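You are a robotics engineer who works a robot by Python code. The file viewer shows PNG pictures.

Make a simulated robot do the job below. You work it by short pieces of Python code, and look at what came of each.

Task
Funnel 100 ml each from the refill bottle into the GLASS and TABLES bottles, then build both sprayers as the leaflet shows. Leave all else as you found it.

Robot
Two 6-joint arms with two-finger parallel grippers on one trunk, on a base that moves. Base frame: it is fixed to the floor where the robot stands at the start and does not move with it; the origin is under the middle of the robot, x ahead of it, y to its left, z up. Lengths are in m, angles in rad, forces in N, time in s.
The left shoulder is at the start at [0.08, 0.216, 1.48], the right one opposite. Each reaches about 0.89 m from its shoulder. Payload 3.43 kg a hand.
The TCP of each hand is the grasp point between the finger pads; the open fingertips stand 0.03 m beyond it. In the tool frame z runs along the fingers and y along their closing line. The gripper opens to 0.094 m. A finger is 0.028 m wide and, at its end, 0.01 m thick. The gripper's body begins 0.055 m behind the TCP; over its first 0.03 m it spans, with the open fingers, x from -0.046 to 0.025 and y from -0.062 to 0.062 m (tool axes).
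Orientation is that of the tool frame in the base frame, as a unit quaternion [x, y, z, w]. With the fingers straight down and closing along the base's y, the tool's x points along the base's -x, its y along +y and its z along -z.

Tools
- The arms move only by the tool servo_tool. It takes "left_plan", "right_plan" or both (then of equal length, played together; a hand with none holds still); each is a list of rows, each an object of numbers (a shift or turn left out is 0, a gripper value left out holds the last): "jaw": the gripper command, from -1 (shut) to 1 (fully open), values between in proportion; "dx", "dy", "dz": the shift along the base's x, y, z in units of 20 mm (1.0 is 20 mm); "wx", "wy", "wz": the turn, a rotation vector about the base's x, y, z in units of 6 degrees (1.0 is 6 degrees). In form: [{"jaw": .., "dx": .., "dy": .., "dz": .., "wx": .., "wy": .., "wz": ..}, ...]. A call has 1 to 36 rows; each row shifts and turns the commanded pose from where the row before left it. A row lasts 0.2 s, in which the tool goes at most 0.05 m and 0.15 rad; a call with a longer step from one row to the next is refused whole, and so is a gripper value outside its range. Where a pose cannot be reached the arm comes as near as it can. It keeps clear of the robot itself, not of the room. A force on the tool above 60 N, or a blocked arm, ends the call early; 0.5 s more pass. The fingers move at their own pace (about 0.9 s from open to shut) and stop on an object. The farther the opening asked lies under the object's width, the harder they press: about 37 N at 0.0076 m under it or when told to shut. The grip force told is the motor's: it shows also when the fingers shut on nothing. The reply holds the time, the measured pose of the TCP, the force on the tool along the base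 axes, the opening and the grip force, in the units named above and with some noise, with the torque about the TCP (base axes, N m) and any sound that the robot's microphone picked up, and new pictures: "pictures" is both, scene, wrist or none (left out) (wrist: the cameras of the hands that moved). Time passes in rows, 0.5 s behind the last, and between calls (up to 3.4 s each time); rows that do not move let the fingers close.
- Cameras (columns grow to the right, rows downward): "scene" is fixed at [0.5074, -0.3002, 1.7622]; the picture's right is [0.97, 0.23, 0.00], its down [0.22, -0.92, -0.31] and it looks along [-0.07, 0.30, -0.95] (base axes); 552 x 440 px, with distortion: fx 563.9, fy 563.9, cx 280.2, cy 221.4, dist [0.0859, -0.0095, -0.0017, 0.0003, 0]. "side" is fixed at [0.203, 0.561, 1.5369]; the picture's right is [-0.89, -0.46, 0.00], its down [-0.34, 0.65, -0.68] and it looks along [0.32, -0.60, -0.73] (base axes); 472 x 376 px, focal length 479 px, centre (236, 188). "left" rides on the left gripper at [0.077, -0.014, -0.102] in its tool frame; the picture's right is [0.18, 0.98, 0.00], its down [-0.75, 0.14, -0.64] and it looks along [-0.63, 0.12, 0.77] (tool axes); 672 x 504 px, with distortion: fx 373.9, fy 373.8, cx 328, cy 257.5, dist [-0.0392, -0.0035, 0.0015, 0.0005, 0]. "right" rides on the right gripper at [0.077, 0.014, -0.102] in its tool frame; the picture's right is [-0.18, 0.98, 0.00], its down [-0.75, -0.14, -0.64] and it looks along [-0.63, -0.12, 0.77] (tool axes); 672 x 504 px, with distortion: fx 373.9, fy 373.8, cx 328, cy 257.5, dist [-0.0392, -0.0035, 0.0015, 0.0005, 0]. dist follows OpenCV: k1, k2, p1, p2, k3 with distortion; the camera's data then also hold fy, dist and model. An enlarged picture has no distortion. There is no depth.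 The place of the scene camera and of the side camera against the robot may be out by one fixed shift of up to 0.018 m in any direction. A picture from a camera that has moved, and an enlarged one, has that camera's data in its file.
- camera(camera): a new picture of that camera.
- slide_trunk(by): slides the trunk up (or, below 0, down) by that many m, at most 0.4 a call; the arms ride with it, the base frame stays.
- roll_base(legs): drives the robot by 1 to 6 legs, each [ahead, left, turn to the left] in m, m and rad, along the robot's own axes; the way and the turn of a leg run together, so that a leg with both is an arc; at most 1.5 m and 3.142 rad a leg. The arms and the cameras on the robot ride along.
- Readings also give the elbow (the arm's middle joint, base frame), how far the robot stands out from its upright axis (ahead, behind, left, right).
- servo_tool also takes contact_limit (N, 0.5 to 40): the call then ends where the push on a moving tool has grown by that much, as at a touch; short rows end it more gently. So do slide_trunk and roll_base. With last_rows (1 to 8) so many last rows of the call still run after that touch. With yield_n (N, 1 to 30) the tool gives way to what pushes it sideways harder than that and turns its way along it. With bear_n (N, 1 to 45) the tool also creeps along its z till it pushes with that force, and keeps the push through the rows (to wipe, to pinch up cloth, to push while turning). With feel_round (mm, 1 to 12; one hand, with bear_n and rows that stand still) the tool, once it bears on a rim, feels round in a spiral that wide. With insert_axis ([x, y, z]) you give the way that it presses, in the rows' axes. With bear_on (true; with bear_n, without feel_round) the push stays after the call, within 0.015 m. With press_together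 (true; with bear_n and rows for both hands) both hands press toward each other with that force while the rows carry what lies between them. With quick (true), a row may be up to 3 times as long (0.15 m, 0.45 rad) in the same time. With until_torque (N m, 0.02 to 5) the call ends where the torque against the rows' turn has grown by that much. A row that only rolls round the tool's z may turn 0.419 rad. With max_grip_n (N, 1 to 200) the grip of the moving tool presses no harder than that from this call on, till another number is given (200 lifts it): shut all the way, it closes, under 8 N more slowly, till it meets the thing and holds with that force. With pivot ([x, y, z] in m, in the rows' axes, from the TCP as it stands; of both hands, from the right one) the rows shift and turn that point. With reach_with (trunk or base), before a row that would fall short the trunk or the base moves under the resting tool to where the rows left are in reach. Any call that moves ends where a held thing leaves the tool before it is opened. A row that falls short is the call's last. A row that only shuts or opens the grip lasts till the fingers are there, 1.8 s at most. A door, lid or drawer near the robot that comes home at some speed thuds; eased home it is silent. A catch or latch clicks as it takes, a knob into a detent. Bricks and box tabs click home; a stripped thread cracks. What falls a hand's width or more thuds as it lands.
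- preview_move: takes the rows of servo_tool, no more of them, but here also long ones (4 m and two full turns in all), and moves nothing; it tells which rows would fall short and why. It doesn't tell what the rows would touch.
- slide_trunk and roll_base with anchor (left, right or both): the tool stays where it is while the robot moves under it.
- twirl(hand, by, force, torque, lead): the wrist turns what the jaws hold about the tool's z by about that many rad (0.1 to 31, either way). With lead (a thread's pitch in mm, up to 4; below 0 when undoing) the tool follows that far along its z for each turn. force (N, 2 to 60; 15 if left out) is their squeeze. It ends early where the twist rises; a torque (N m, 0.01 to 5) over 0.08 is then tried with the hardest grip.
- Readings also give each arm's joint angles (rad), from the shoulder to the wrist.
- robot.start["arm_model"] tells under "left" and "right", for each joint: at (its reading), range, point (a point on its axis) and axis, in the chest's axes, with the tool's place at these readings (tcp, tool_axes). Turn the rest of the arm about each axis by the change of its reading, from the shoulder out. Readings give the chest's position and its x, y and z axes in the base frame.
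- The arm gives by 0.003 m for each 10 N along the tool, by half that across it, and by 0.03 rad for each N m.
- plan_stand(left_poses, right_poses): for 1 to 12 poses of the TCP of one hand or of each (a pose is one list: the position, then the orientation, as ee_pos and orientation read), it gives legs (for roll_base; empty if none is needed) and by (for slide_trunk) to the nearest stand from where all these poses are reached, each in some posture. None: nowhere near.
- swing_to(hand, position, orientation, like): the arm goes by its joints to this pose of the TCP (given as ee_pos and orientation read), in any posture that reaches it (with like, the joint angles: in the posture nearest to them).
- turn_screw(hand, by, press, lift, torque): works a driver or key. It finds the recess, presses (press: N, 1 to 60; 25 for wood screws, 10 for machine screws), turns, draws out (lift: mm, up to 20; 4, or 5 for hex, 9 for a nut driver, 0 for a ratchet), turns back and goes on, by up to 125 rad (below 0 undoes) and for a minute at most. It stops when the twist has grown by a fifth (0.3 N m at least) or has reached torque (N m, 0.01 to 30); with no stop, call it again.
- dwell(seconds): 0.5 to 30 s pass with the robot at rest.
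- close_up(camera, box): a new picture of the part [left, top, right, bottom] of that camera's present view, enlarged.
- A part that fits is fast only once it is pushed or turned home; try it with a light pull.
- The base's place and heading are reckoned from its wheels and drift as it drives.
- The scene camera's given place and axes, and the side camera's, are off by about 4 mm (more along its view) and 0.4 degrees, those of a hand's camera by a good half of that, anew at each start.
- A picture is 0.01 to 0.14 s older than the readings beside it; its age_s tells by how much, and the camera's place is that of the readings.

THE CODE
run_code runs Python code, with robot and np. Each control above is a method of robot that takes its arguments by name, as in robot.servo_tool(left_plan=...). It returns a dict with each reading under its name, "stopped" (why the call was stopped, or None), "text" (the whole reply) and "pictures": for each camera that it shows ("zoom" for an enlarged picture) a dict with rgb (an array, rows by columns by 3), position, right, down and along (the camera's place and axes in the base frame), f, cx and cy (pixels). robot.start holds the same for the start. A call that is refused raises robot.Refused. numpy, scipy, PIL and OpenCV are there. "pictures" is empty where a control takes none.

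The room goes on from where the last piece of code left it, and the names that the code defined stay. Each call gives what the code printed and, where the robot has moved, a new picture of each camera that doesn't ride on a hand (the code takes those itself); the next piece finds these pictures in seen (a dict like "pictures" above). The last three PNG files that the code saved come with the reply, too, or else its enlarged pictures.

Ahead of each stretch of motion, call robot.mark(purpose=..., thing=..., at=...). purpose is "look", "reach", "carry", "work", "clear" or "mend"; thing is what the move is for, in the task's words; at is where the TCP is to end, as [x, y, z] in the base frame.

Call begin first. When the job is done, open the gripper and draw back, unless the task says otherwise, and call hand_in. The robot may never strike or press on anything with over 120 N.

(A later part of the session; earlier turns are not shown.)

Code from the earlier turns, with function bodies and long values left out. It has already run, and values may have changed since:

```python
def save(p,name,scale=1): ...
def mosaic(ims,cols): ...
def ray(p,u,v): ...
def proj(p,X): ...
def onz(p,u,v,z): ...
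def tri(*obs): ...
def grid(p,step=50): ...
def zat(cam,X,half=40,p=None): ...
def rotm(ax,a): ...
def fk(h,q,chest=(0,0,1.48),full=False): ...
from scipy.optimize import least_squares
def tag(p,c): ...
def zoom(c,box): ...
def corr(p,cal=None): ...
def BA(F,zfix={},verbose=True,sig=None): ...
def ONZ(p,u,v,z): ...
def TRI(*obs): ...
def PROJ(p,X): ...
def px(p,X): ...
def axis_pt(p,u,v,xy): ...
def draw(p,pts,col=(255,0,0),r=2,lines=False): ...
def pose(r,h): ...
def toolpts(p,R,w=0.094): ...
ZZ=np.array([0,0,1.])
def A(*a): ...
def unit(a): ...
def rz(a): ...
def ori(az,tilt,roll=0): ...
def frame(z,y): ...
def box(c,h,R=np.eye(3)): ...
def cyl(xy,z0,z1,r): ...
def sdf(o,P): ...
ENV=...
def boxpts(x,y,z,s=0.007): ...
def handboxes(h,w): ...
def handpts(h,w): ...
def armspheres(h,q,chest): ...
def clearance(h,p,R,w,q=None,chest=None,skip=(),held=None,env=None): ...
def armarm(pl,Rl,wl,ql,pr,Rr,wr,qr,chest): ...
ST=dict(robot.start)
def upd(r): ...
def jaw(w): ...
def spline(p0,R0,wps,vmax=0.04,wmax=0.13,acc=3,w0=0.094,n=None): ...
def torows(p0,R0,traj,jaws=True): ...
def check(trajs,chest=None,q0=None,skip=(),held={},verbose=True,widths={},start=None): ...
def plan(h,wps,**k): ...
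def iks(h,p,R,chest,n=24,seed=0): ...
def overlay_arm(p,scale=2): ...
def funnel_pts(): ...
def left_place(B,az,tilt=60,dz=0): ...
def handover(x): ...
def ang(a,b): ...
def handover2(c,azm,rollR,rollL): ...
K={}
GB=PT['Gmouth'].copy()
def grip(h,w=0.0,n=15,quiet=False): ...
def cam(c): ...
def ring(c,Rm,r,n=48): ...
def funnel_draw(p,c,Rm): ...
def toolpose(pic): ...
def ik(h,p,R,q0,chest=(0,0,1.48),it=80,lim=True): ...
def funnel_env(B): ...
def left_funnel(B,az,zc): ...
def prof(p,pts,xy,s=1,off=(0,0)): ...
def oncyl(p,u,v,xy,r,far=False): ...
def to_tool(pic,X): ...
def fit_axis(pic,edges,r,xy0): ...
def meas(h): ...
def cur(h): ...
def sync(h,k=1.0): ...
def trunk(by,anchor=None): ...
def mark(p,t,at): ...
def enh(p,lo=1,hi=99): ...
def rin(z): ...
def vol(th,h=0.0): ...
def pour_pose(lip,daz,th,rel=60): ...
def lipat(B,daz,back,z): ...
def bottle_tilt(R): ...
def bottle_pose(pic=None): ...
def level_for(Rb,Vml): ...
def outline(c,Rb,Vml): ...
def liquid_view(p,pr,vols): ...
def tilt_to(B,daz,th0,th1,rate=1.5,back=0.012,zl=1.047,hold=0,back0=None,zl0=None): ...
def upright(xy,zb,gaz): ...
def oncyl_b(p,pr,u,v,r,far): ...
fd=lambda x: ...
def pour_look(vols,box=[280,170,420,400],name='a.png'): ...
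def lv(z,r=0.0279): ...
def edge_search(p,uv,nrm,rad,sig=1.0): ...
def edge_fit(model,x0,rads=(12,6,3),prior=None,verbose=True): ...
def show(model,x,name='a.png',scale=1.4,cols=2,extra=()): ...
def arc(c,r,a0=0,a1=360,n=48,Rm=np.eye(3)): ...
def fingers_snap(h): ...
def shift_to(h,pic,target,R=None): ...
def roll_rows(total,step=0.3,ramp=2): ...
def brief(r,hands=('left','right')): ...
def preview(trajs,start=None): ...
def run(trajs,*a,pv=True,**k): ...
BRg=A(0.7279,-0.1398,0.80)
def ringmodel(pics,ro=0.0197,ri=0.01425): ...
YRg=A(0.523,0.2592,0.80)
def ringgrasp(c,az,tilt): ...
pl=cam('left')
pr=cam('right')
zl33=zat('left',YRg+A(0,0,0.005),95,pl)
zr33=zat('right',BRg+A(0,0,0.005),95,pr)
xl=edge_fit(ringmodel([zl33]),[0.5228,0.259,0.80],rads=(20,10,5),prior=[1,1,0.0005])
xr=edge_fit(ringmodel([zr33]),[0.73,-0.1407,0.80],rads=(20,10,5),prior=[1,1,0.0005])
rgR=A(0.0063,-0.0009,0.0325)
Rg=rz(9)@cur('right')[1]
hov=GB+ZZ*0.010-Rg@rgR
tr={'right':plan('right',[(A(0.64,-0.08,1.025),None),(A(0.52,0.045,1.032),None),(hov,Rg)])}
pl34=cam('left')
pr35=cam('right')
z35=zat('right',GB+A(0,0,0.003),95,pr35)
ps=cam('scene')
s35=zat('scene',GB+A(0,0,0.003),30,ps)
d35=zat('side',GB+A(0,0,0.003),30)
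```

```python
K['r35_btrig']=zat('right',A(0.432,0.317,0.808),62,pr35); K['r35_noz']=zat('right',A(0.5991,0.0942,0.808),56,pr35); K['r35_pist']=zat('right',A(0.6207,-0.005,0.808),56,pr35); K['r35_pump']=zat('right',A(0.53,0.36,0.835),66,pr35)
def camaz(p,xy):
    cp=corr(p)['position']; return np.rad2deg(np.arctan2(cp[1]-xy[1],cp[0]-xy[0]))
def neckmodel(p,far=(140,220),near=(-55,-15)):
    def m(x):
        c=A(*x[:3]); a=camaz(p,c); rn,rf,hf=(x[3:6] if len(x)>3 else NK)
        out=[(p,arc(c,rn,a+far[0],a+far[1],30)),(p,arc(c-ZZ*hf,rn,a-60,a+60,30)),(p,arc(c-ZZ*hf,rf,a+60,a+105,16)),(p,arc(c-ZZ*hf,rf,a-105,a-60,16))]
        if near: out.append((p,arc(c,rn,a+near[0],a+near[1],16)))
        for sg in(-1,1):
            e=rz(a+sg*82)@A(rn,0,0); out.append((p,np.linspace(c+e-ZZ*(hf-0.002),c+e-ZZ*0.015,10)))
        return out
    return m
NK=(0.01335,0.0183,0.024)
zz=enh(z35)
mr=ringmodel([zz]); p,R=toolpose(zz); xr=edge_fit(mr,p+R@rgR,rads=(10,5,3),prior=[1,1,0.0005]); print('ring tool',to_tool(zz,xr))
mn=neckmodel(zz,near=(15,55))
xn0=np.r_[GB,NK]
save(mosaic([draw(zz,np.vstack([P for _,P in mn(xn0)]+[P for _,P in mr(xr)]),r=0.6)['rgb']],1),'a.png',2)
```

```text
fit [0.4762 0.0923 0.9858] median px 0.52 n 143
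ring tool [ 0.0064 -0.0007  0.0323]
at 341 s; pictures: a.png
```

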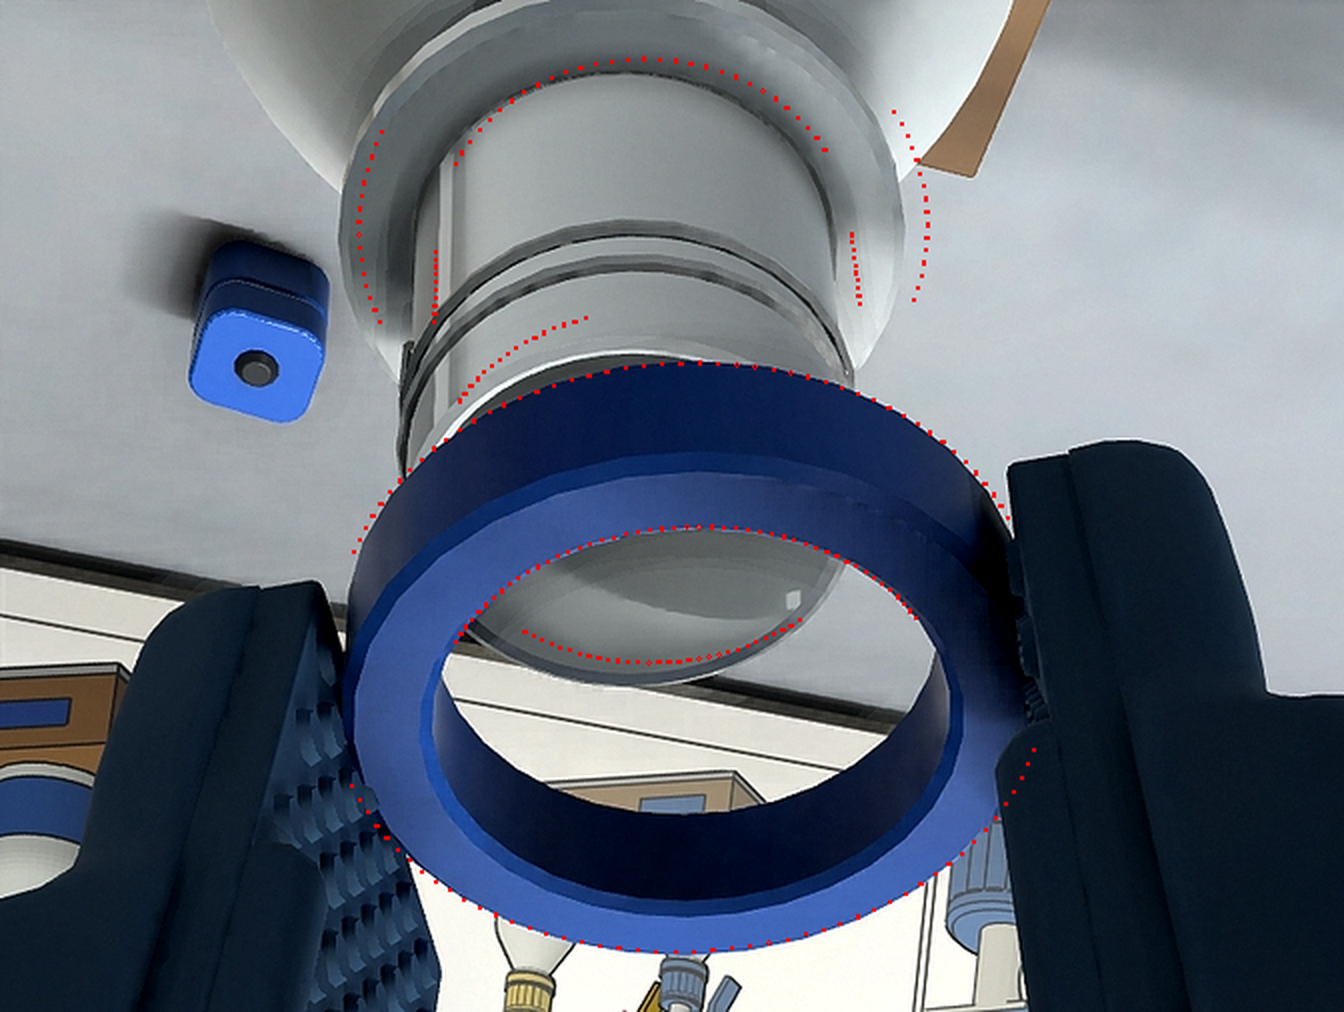

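```python
def ptsfit(p,items,x0,prior):
    "items: list of (fn(x)->polyline, [(u,v)...]); fits by distance of clicked pixels to the projected polyline"
    def res(x):
        r=[]
        for fn,uv in items:
            pp=p
            if isinstance(fn,tuple): pp,fn=fn
            Q=PROJ(pp,fn(x)); a=Q[:-1]; b=Q[1:]; d=b-a; L=(d*d).sum(1)+1e-12
            for u in np.array(uv,float):
                t=np.clip(((u-a)*d).sum(1)/L,0,1); e=u-(a+t[:,None]*d); i=(e*e).sum(1).argmin()
                r.append(np.sign(d[i,0]*e[i,1]-d[i,1]*e[i,0])*np.linalg.norm(e[i]))
        return np.r_[r,(x-np.array(x0))/np.array(prior)]
    s=least_squares(res,np.array(x0,float),x_scale=0.001); print('ptsfit',np.round(s.x,4),'rms',round(float(np.sqrt(np.mean(s.fun[:-len(x0)]**2))),2)); return s.x
S=lambda L,k=0.5:[(u*k,v*k) for u,v in L]
items=[(lambda x:arc(x[:3],x[3],n=200),S([(500,652),(560,677),(620,686),(700,679),(780,644),(830,590),(470,401),(540,361),(600,350)])),
       (lambda x:arc(x[:3]-ZZ*x[5],x[3],n=200),S([(480,128),(550,85),(620,71),(700,84),(780,135),(826,205)])),
       (lambda x:arc(x[:3]-ZZ*x[5],x[4],n=200),S([(339,240),(352,305),(360,150),(904,240),(893,300),(885,155)]))]
xn=ptsfit(zz,items,xn0,[1,1,0.0003,0.0003,0.0005,0.002])
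xn=edge_fit(mn,xn,rads=(4,2),prior=[1,1,0.0002,0.0003,0.0005,0.002])
print('neck - ring (mm)',np.round((xn[:3]-xr)*1000,2))
save(draw(zz,np.vstack([P for _,P in mn(xn)]+[P for _,P in mr(xr)]),r=0.6),'a.png',2)
```

```text
ptsfit [0.4784 0.0903 0.9747 0.0132 0.0184 0.0263] rms 1.03
fit [0.4781 0.09   0.9747 0.0134 0.0185 0.0254] median px 0.42 n 128
neck - ring (mm) [  1.91  -2.26 -11.05]
at 341 s; pictures: a.png
```

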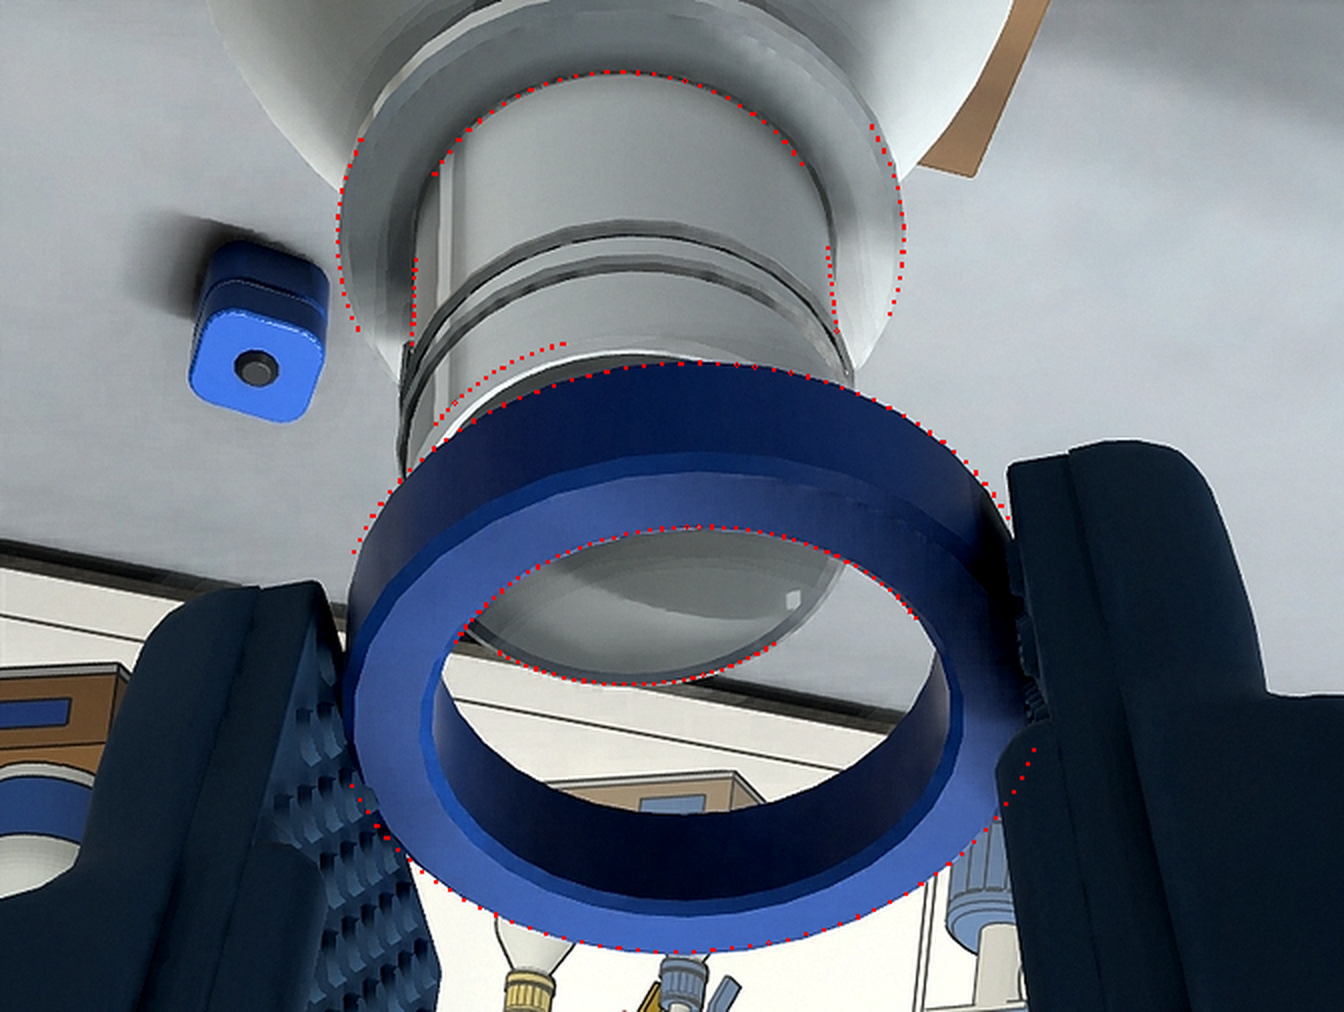

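```python
NK=(0.0133,0.01845,0.0258)
p,R=cur('right'); d=xn[:3]-xr; p1=p+A(d[0],d[1],0)
pm0=meas('right')[0]
tr={'right':[(p1+ZZ*z,R,0) for z in (-0.003,-0.007,-0.010,-0.013,-0.017,-0.022,-0.027,-0.031,-0.034,-0.036,-0.038,-0.040)]}
mark('work','blue ring',p1-ZZ*0.037)
r=run(tr,jaws=False,contact_limit=4)
print('went',np.round((meas('right')[0]-pm0)*1000,1))
pr=cam('right'); z=zat('right',GB+A(0,0,-0.012),95,pr); save(enh(z),'a.png',1.5)
```

```text
t=343.8 stopped=stopped in row 12 (right hand): the force on the tool changed by as much as was asked; the commanded pose now lies on the row's line, as far along as the tool got chest=1.493
 right p=[0.4752, 0.0879, 0.9847] q=[-0.66  0.26  0.    1.53 -0.01 -1.52  0.05] w=0.0368 g=27.0 F=[-0.1, 0.3, 0.1] T=[-0.01, 0.03, -0.03]
 stopped in row 12 (right hand): the force on the tool changed by as much as was asked; the commanded pose now lies on the row's line, as far along as the tool got
  off(mm,deg) right [-0.  -0.4  7. ] [ 0.06 -0.12  0.08]
went [  2.4  -3.9 -32.9]
at 344 s; pictures: scene, side, a.png
```

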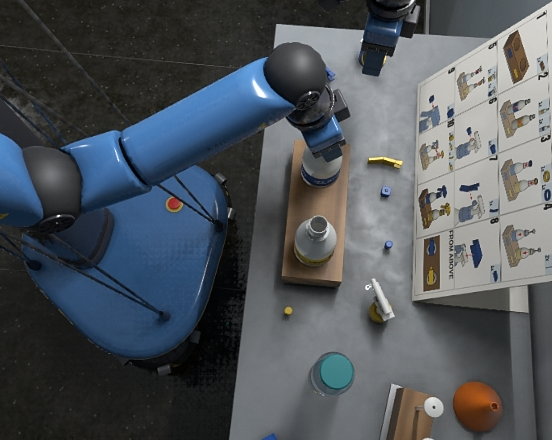

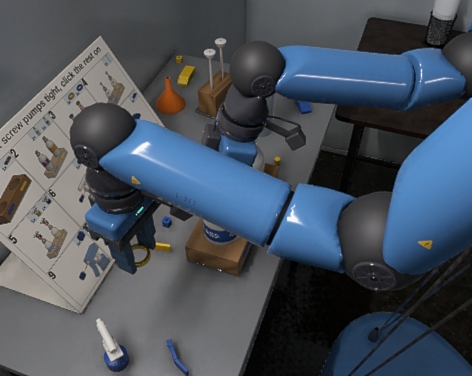

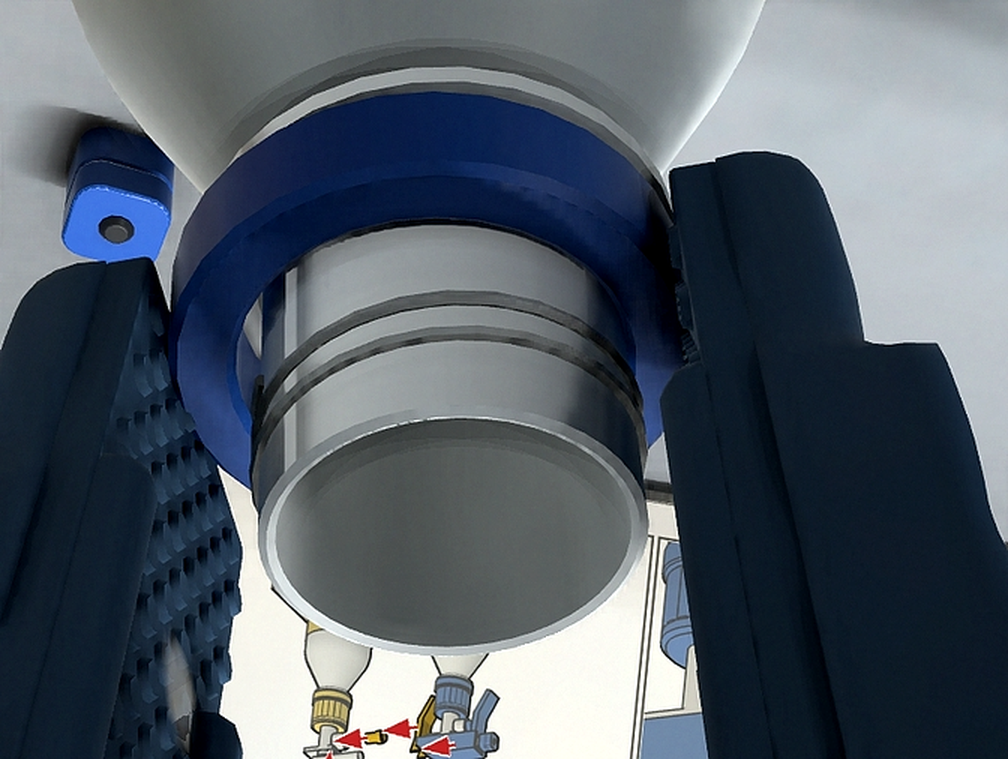

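```python
zz=enh(z); p,R=toolpose(zz)
def mouthmodel(p):
    def m(x):
        c=A(*x[:3]); a=camaz(p,c)
        return [(p,arc(c,NK[0],a+100,a+260,40)),(p,arc(c-ZZ*0.0005,NK[0],a-60,a+60,30))]
    return m
def ringmodel2(p,ro=0.0197,ri=0.01425):
    def m(x):
        c=A(*x[:3]); a=camaz(p,c)
        return [(p,arc(c+A(0,0,0.0006),ro,a-65,a+65)),(p,arc(c+A(0,0,0.0067),ri,a-40,a+40))]
    return m
S=lambda L,k:[(u*k,v*k) for u,v in L]
xm=ptsfit(zz,[(lambda x:arc(x[:3],NK[0],n=200),S([(258,530),(290,607),(370,648),(450,655),(560,632),(630,570),(648,510)],1/1.5))],GB,[1,1,0.001])
xm=edge_fit(mouthmodel(zz),xm,rads=(3,2),prior=[1,1,0.001])
xr=p+R@rgR
print('mouth-ring',np.round((xm-xr)*1000,1))
save(draw(zz,np.vstack([P for _,P in mouthmodel(zz)(xm)]+[P for _,P in ringmodel2(zz)(xr)]+[arc(xm-ZZ*NK[2],NK[1]),arc(xm-ZZ*(NK[2]+0.0025),NK[1])]),r=0.6),'a.png',2)
print(r['text'])
```

```text
ptsfit [0.4771 0.0874 0.9761] rms 1.06
fit [0.4786 0.088  0.9749] median px 0.46 n 69
mouth-ring [-0.1  1.  23.4]
time: 343.8
left_ee_pos: [0.5233, 0.2591, 0.9817]
left_orientation: [0.0, 1.0, -0.001, 0.0]
left_force: [0.1, -0.6, -0.1]
left_wrist_torque: [0.0, -0.01, -0.02]
left_width: 0.0379
left_gripper_force: 28.7
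left_joint angles: [0.099, 0.257, 0.0, 1.538, 0.003, -1.794, -0.099]
left_elbow: [0.203, 0.2307, 1.1521]
right_ee_pos: [0.4752, 0.0879, 0.9847]
right_orientation: [-0.299, 0.945, 0.04, 0.126]
right_force: [-0.1, 0.3, 0.1]
right_wrist_torque: [-0.01, 0.03, -0.03]
right_width: 0.0368
right_gripper_force: 27.0
right_joint angles: [-0.66, 0.255, 0.0, 1.529, -0.012, -1.518, 0.047]
right_elbow: [0.1774, -0.1385, 1.1509]
right joints allow a turn about the tool's z of: [2.967, -2.967]
trunk travel left (down, up): [-0.824, 0.016]
robot x, y, heading: [0.0016, 0.0014, -0.001]
stands out: [0.57, 0.332, 0.308, 0.314]
chest position: [0.0004, -0.0007, 1.493]
chest axes: [[1.0, 0.0, -0.0002], [0.0, 1.0, -0.0001], [0.0002, 0.0001, 1.0]]
stopped in row 12 (right hand): the force on the tool changed by as much as was asked; the commanded pose now lies on the row's line, as far along as the tool got
at 344 s; pictures: a.png
```

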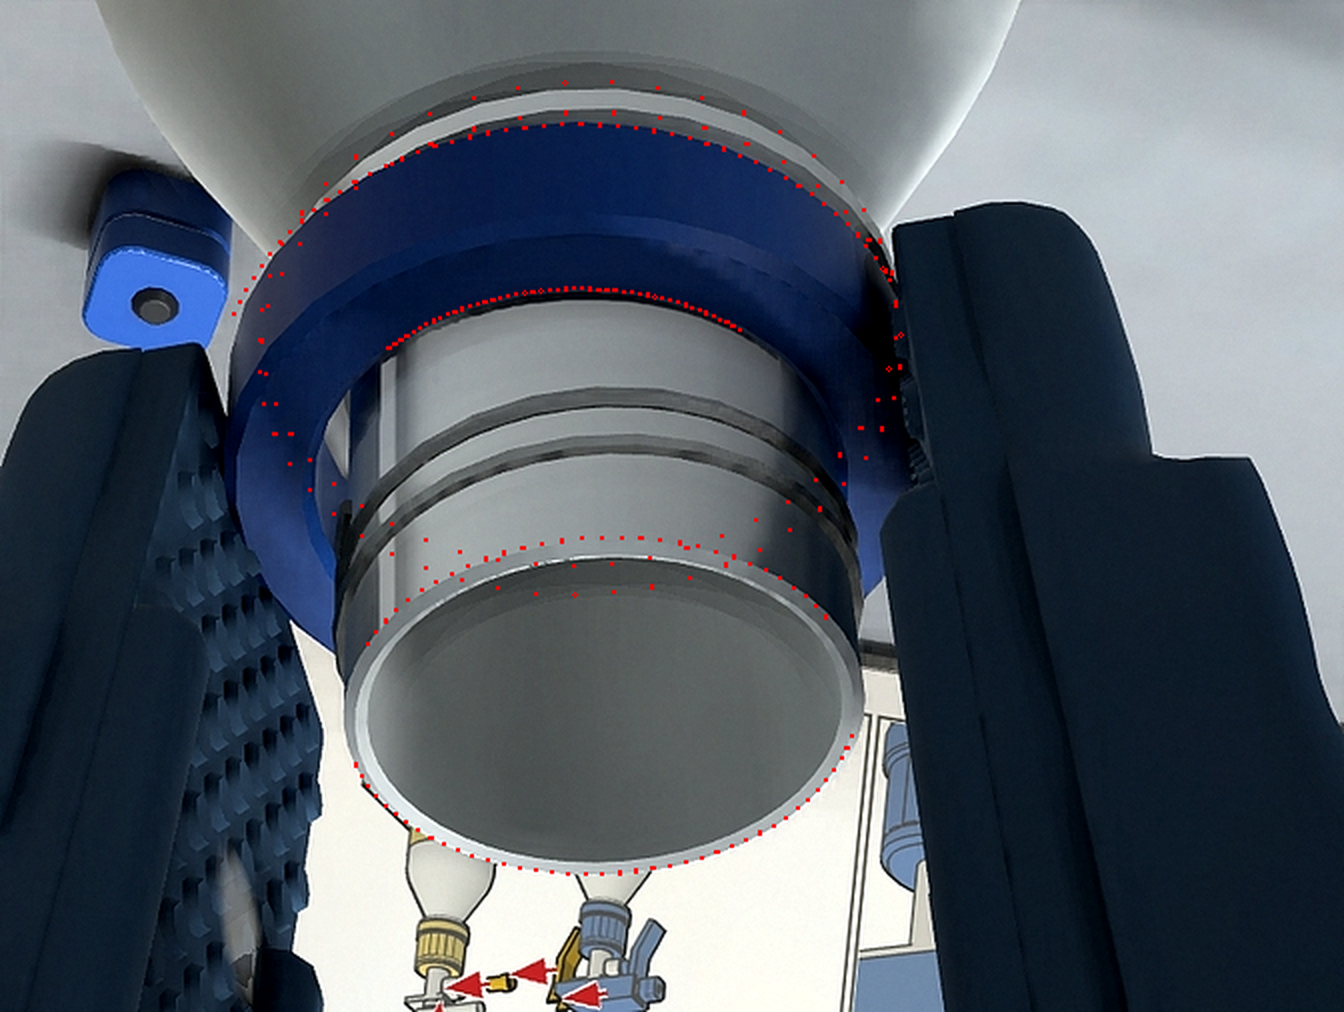

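```python
p,R=cur('right'); p1=p+A(-0.0003,0.0007,0); pm0=meas('right')[0]
tr={'right':[(p1-ZZ*z,R,0) for z in np.arange(0.001,0.0095,0.001)]}
r=run(tr,jaws=False,contact_limit=18,free=False)
print('went',np.round((meas('right')[0]-pm0)*1000,1)); print(r['text'][-300:])
pr=cam('right'); z=zat('right',GB+A(0,0,-0.012),95,pr); save(enh(z),'a.png',1.5)
```

```text
t=346.5 stopped=stopped in row 9 (right hand): the force on the tool changed by as much as was asked; the commanded pose now lies on the row's line, as far along as the tool got chest=1.493
 right p=[0.4756, 0.0895, 0.9841] q=[-0.66  0.25  0.    1.53 -0.01 -1.51  0.05] w=0.0368 g=27.3 F=[-0.2, 0.7, 2.5] T=[0.0, -0.08, 0.03]
 stopped in row 9 (right hand): the force on the tool changed by as much as was asked; the commanded pose now lies on the row's line, as far along as the tool got
  off(mm,deg) right [0.7 0.5 8.5] [ 0.36 -0.27 -0.01]
went [ 0.4  1.6 -0.6]
332, 0.307, 0.314]
chest position: [0.0002, -0.0007, 1.4929]
chest axes: [[1.0, 0.0001, 0.0], [-0.0001, 1.0, -0.0001], [0.0, 0.0001, 1.0]]
stopped in row 9 (right hand): the force on the tool changed by as much as was asked; the commanded pose now lies on the row's line, as far along as the tool got
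at 347 s; pictures: scene, side, a.png
```

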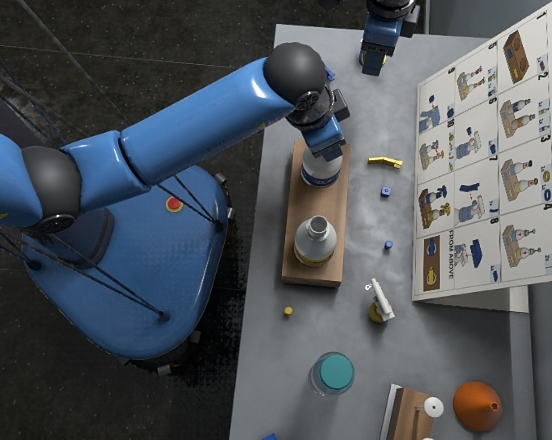

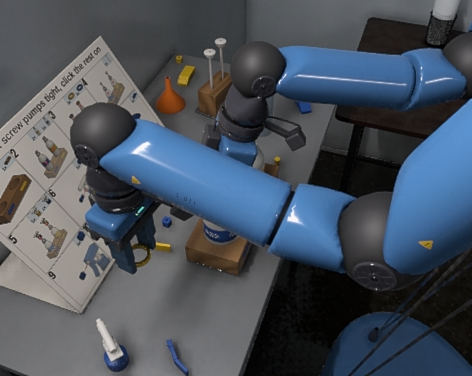

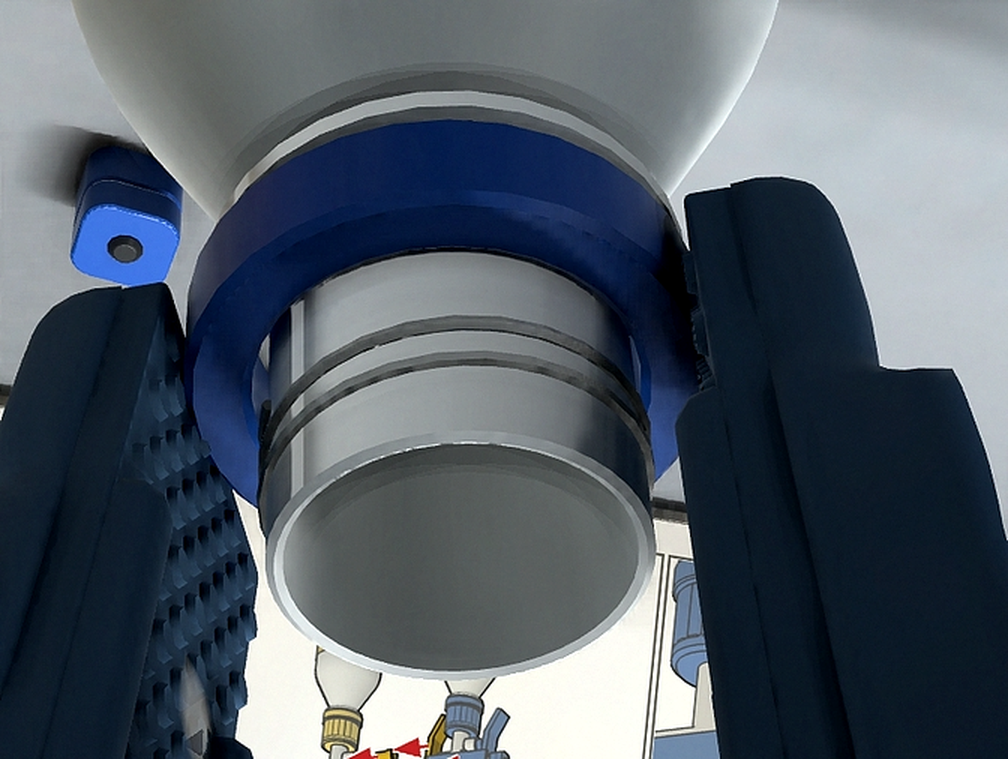

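```python
p,R=cur('right'); pm0=meas('right')[0]; print(p,pm0)
p1=p+A(0.0004,0.0003,0)
tr={'right':[(p1-ZZ*z,R,0) for z in np.arange(0.002,0.0165,0.002)]}
r=run(tr,jaws=False,contact_limit=30,free=False,max_grip_n=200)
print('went',np.round((meas('right')[0]-pm0)*1000,1)); print(r['text'][-300:])
pr=cam('right'); z=zat('right',GB+A(0,0,-0.012),95,pr); save(enh(z),'a.png',1.5)
```

```text
[0.475  0.0888 0.9839] [0.4756 0.0895 0.9841]
t=348.4 stopped=None chest=1.492
 right p=[0.4759, 0.0892, 0.9819] q=[-0.66  0.25  0.    1.52 -0.01 -1.49  0.05] w=0.0368 g=37.0 F=[-1.3, -2.8, 31.1] T=[-0.01, -0.07, 0.0]
  off(mm,deg) right [ 0.5  0.1 14. ] [ 0.72 -1.    0.01]
went [ 0.3 -0.3 -2.2]
 about the tool's z of: [2.967, -2.967]
trunk travel left (down, up): [-0.824, 0.016]
robot x, y, heading: [0.0016, 0.0014, -0.001]
stands out: [0.567, 0.332, 0.307, 0.315]
chest position: [-0.0032, -0.0007, 1.4923]
chest axes: [[1.0, -0.0001, 0.0029], [0.0001, 1.0, 0.0009], [-0.0029, -0.0009, 1.0]]
at 348 s; pictures: scene, side, a.png
```

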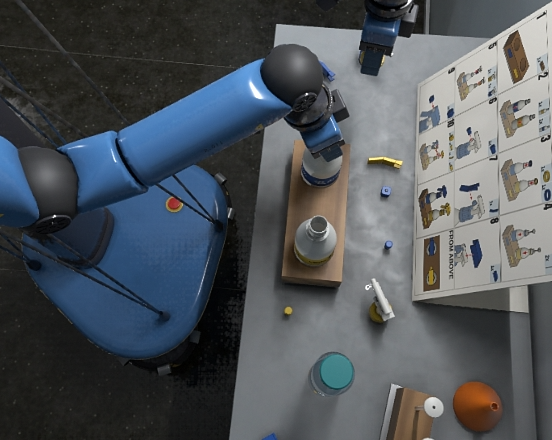

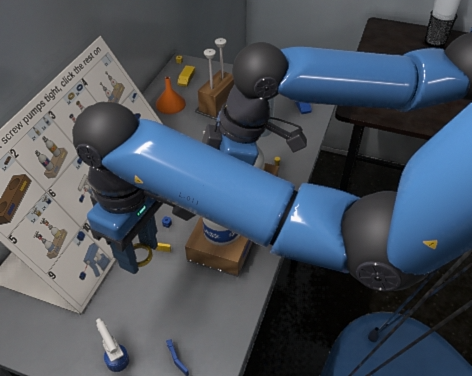

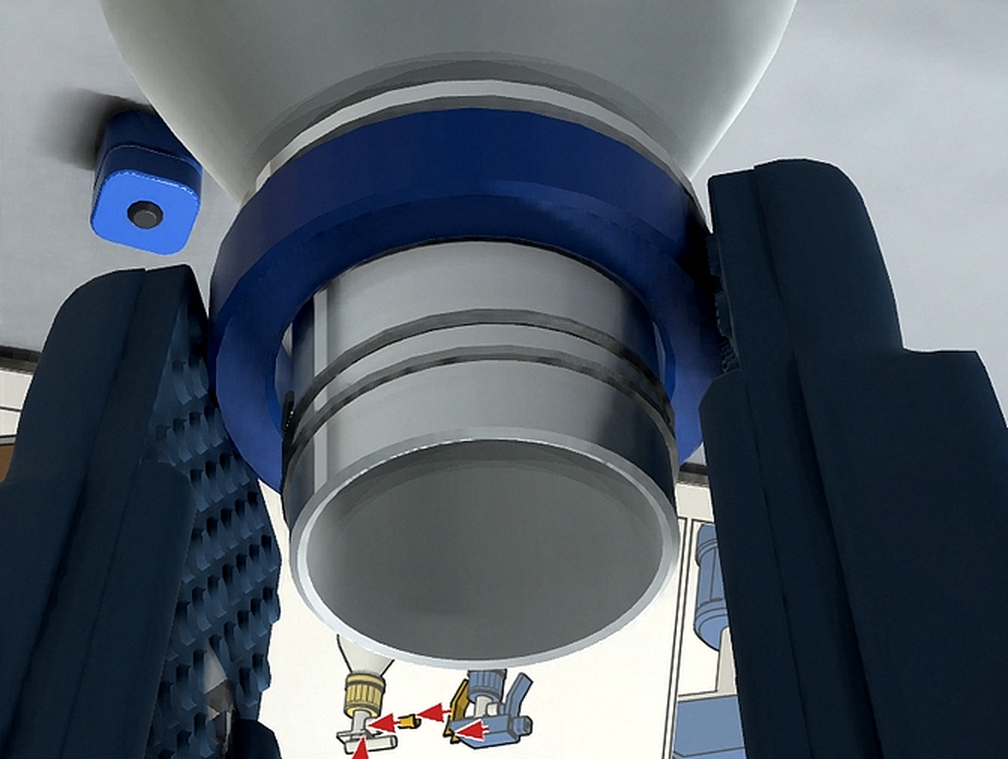

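```python
pr=cam('right'); u,v=PROJ(pr,GB+A(0,0,-0.024))
z1=zoom('right',[u-56,v-55,u+56,v+29]); save(enh(z1),'a.png',2)
a=K['l8_leaf2']['rgb'][0:230,300:560][::-1,::-1]; b=K['l8_leaf1']['rgb'][60:290,300:560][::-1,::-1]; c=K['r8_leaf1']['rgb'][230:460,420:680]
M=mosaic([enh({'rgb':np.ascontiguousarray(x)})['rgb'] for x in (a,b,c)],3); save(M,'b.png',2.5)
sc=cam('scene'); sd=cam('side'); save(mosaic([sc['rgb'],sd['rgb']],2),'c.png',1.7)
```

```text
at 348 s; pictures: a.png, b.png, c.png
```

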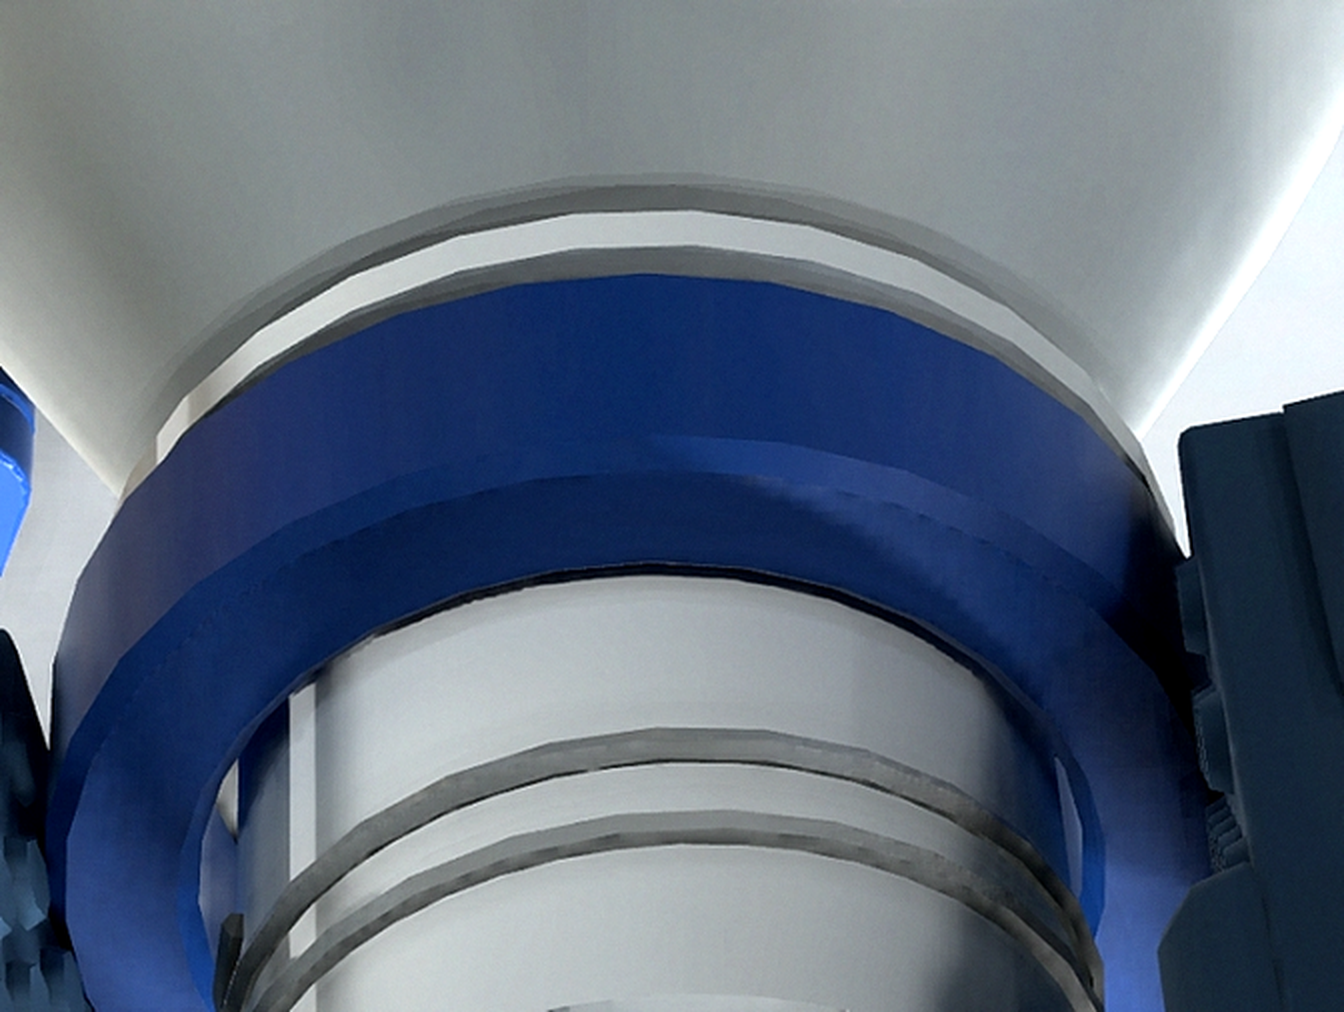

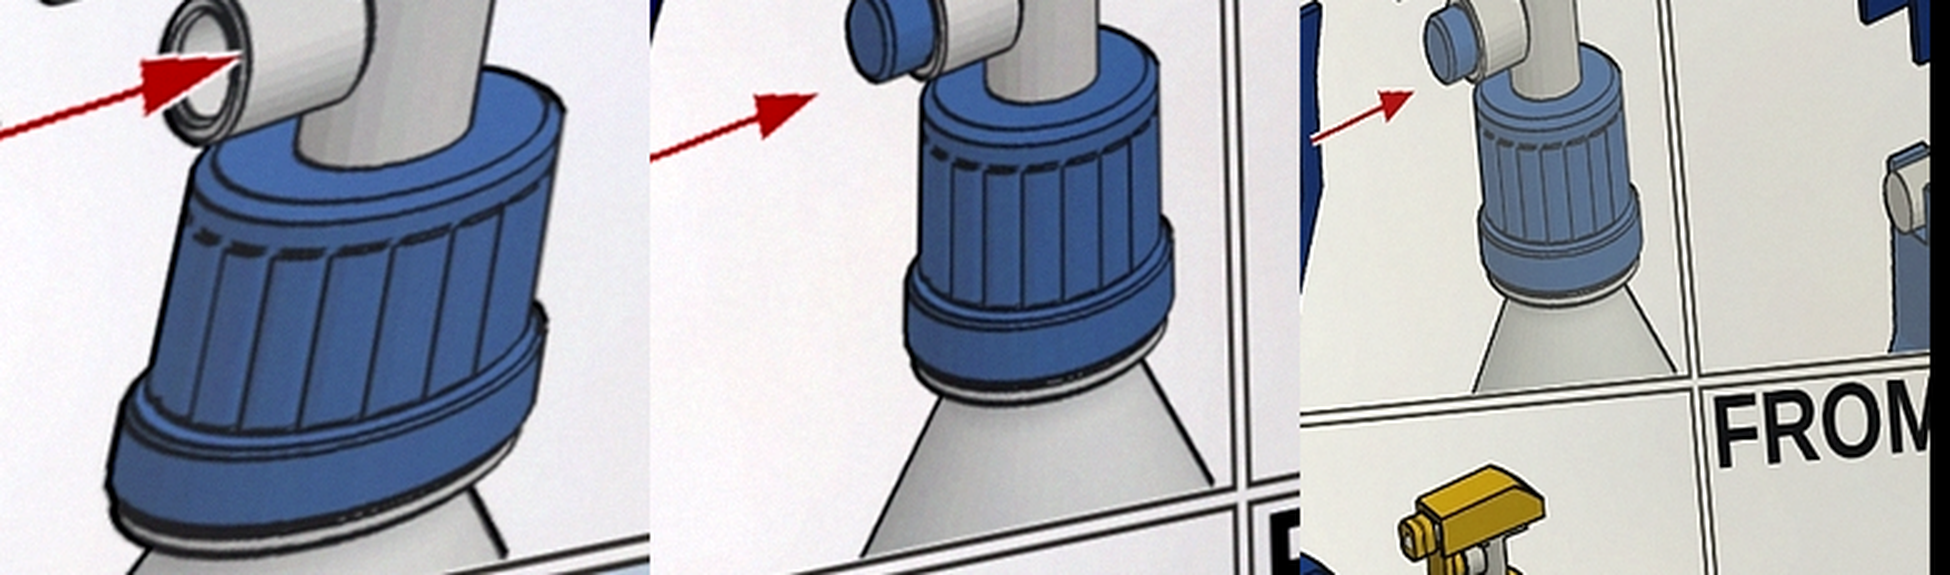

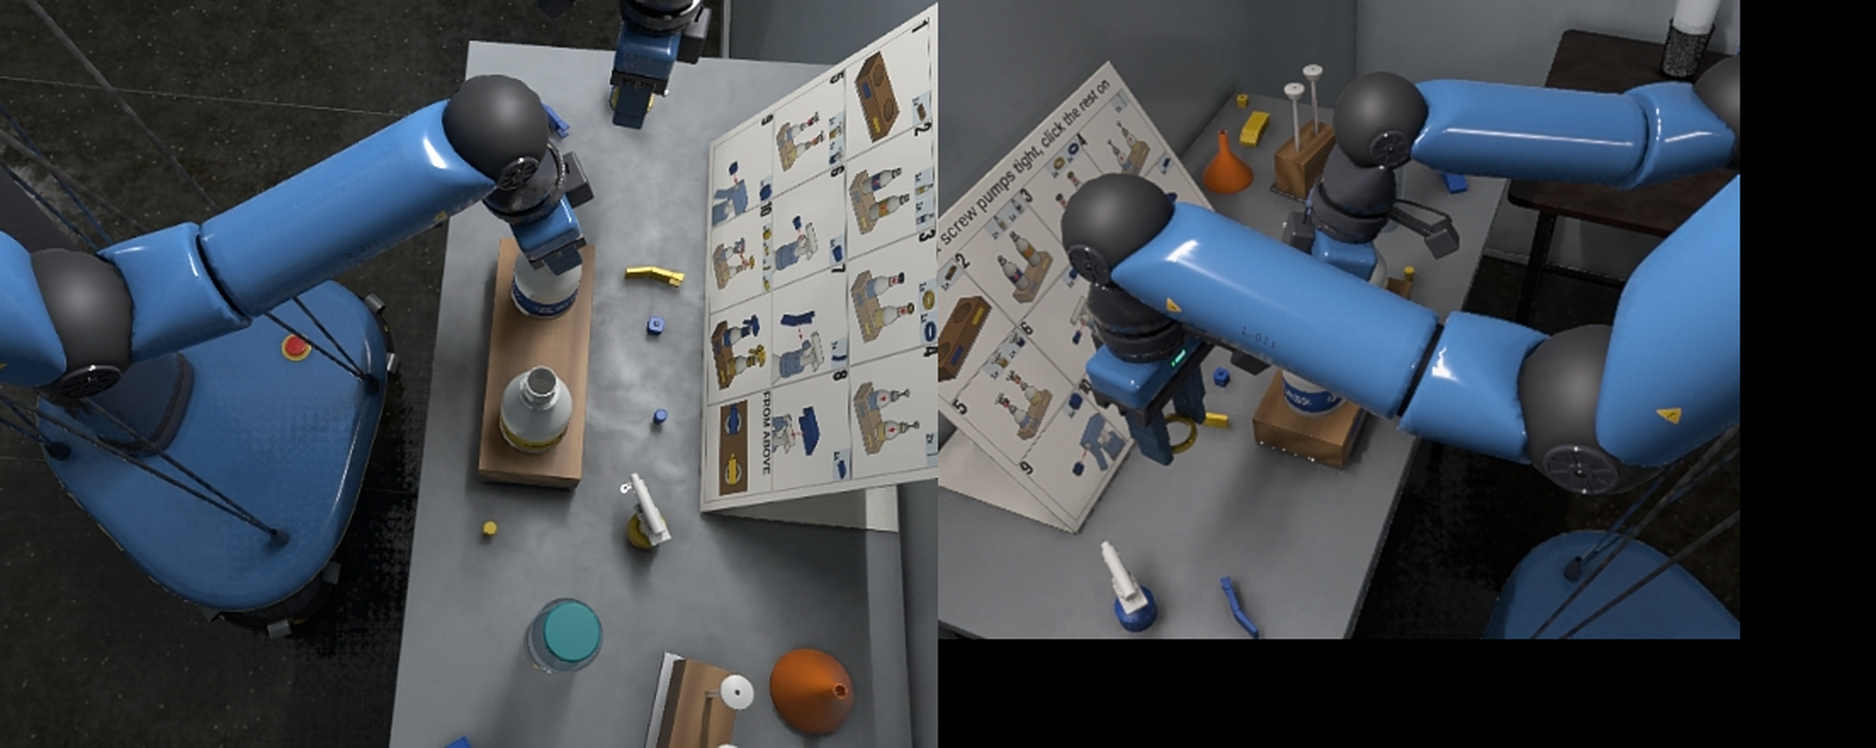

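```python
p,R=cur('right'); print(p)
pseat=A(0.4754,0.0891,0.9842)
tr={'right':[(p+(pseat-p)*k,R,0) for k in (0.35,0.7,1.0)]}
r=run(tr,jaws=False,free=False)
pr=cam('right'); u,v=PROJ(pr,GB+A(0,0,-0.012)); BX=[u-90,v-75,u+90,v+60]; za=zoom('right',BX)
tr={'right':[(pseat+ZZ*z,R,0) for z in (0.0012,0.0025)]+[(pseat+ZZ*0.0025,R,0)]*3}
r=run(tr,jaws=False,free=False,contact_limit=6)
zb=zoom('right',BX); save(mosaic([grid(enh(za)),grid(enh(zb))],2),'a.png',1.45)
```

```text
[0.4754 0.0891 0.9679]
t=349.3 stopped=None chest=1.492
 right p=[0.4757, 0.089, 0.9823] q=[-0.66  0.25  0.    1.53 -0.01 -1.52  0.05] w=0.0371 g=36.3 F=[1.1, -0.2, 1.5] T=[0.02, -0.05, 0.01]
  off(mm,deg) right [ 0.3 -0.1 -1.9] [ 0.19 -0.08 -0.02]
t=350.5 stopped=None chest=1.492
 right p=[0.4746, 0.0889, 0.9854] q=[-0.66  0.26  0.    1.54 -0.01 -1.52  0.05] w=0.0371 g=36.7 F=[0.1, -0.2, 0.5] mean=[-0.1, 0.1, -0.15] T=[0.03, 0.01, -0.01]
  off(mm,deg) right [-0.8 -0.2 -1.3] [ 0.19 -0.08 -0.02]
at 351 s; pictures: scene, side, a.png
```

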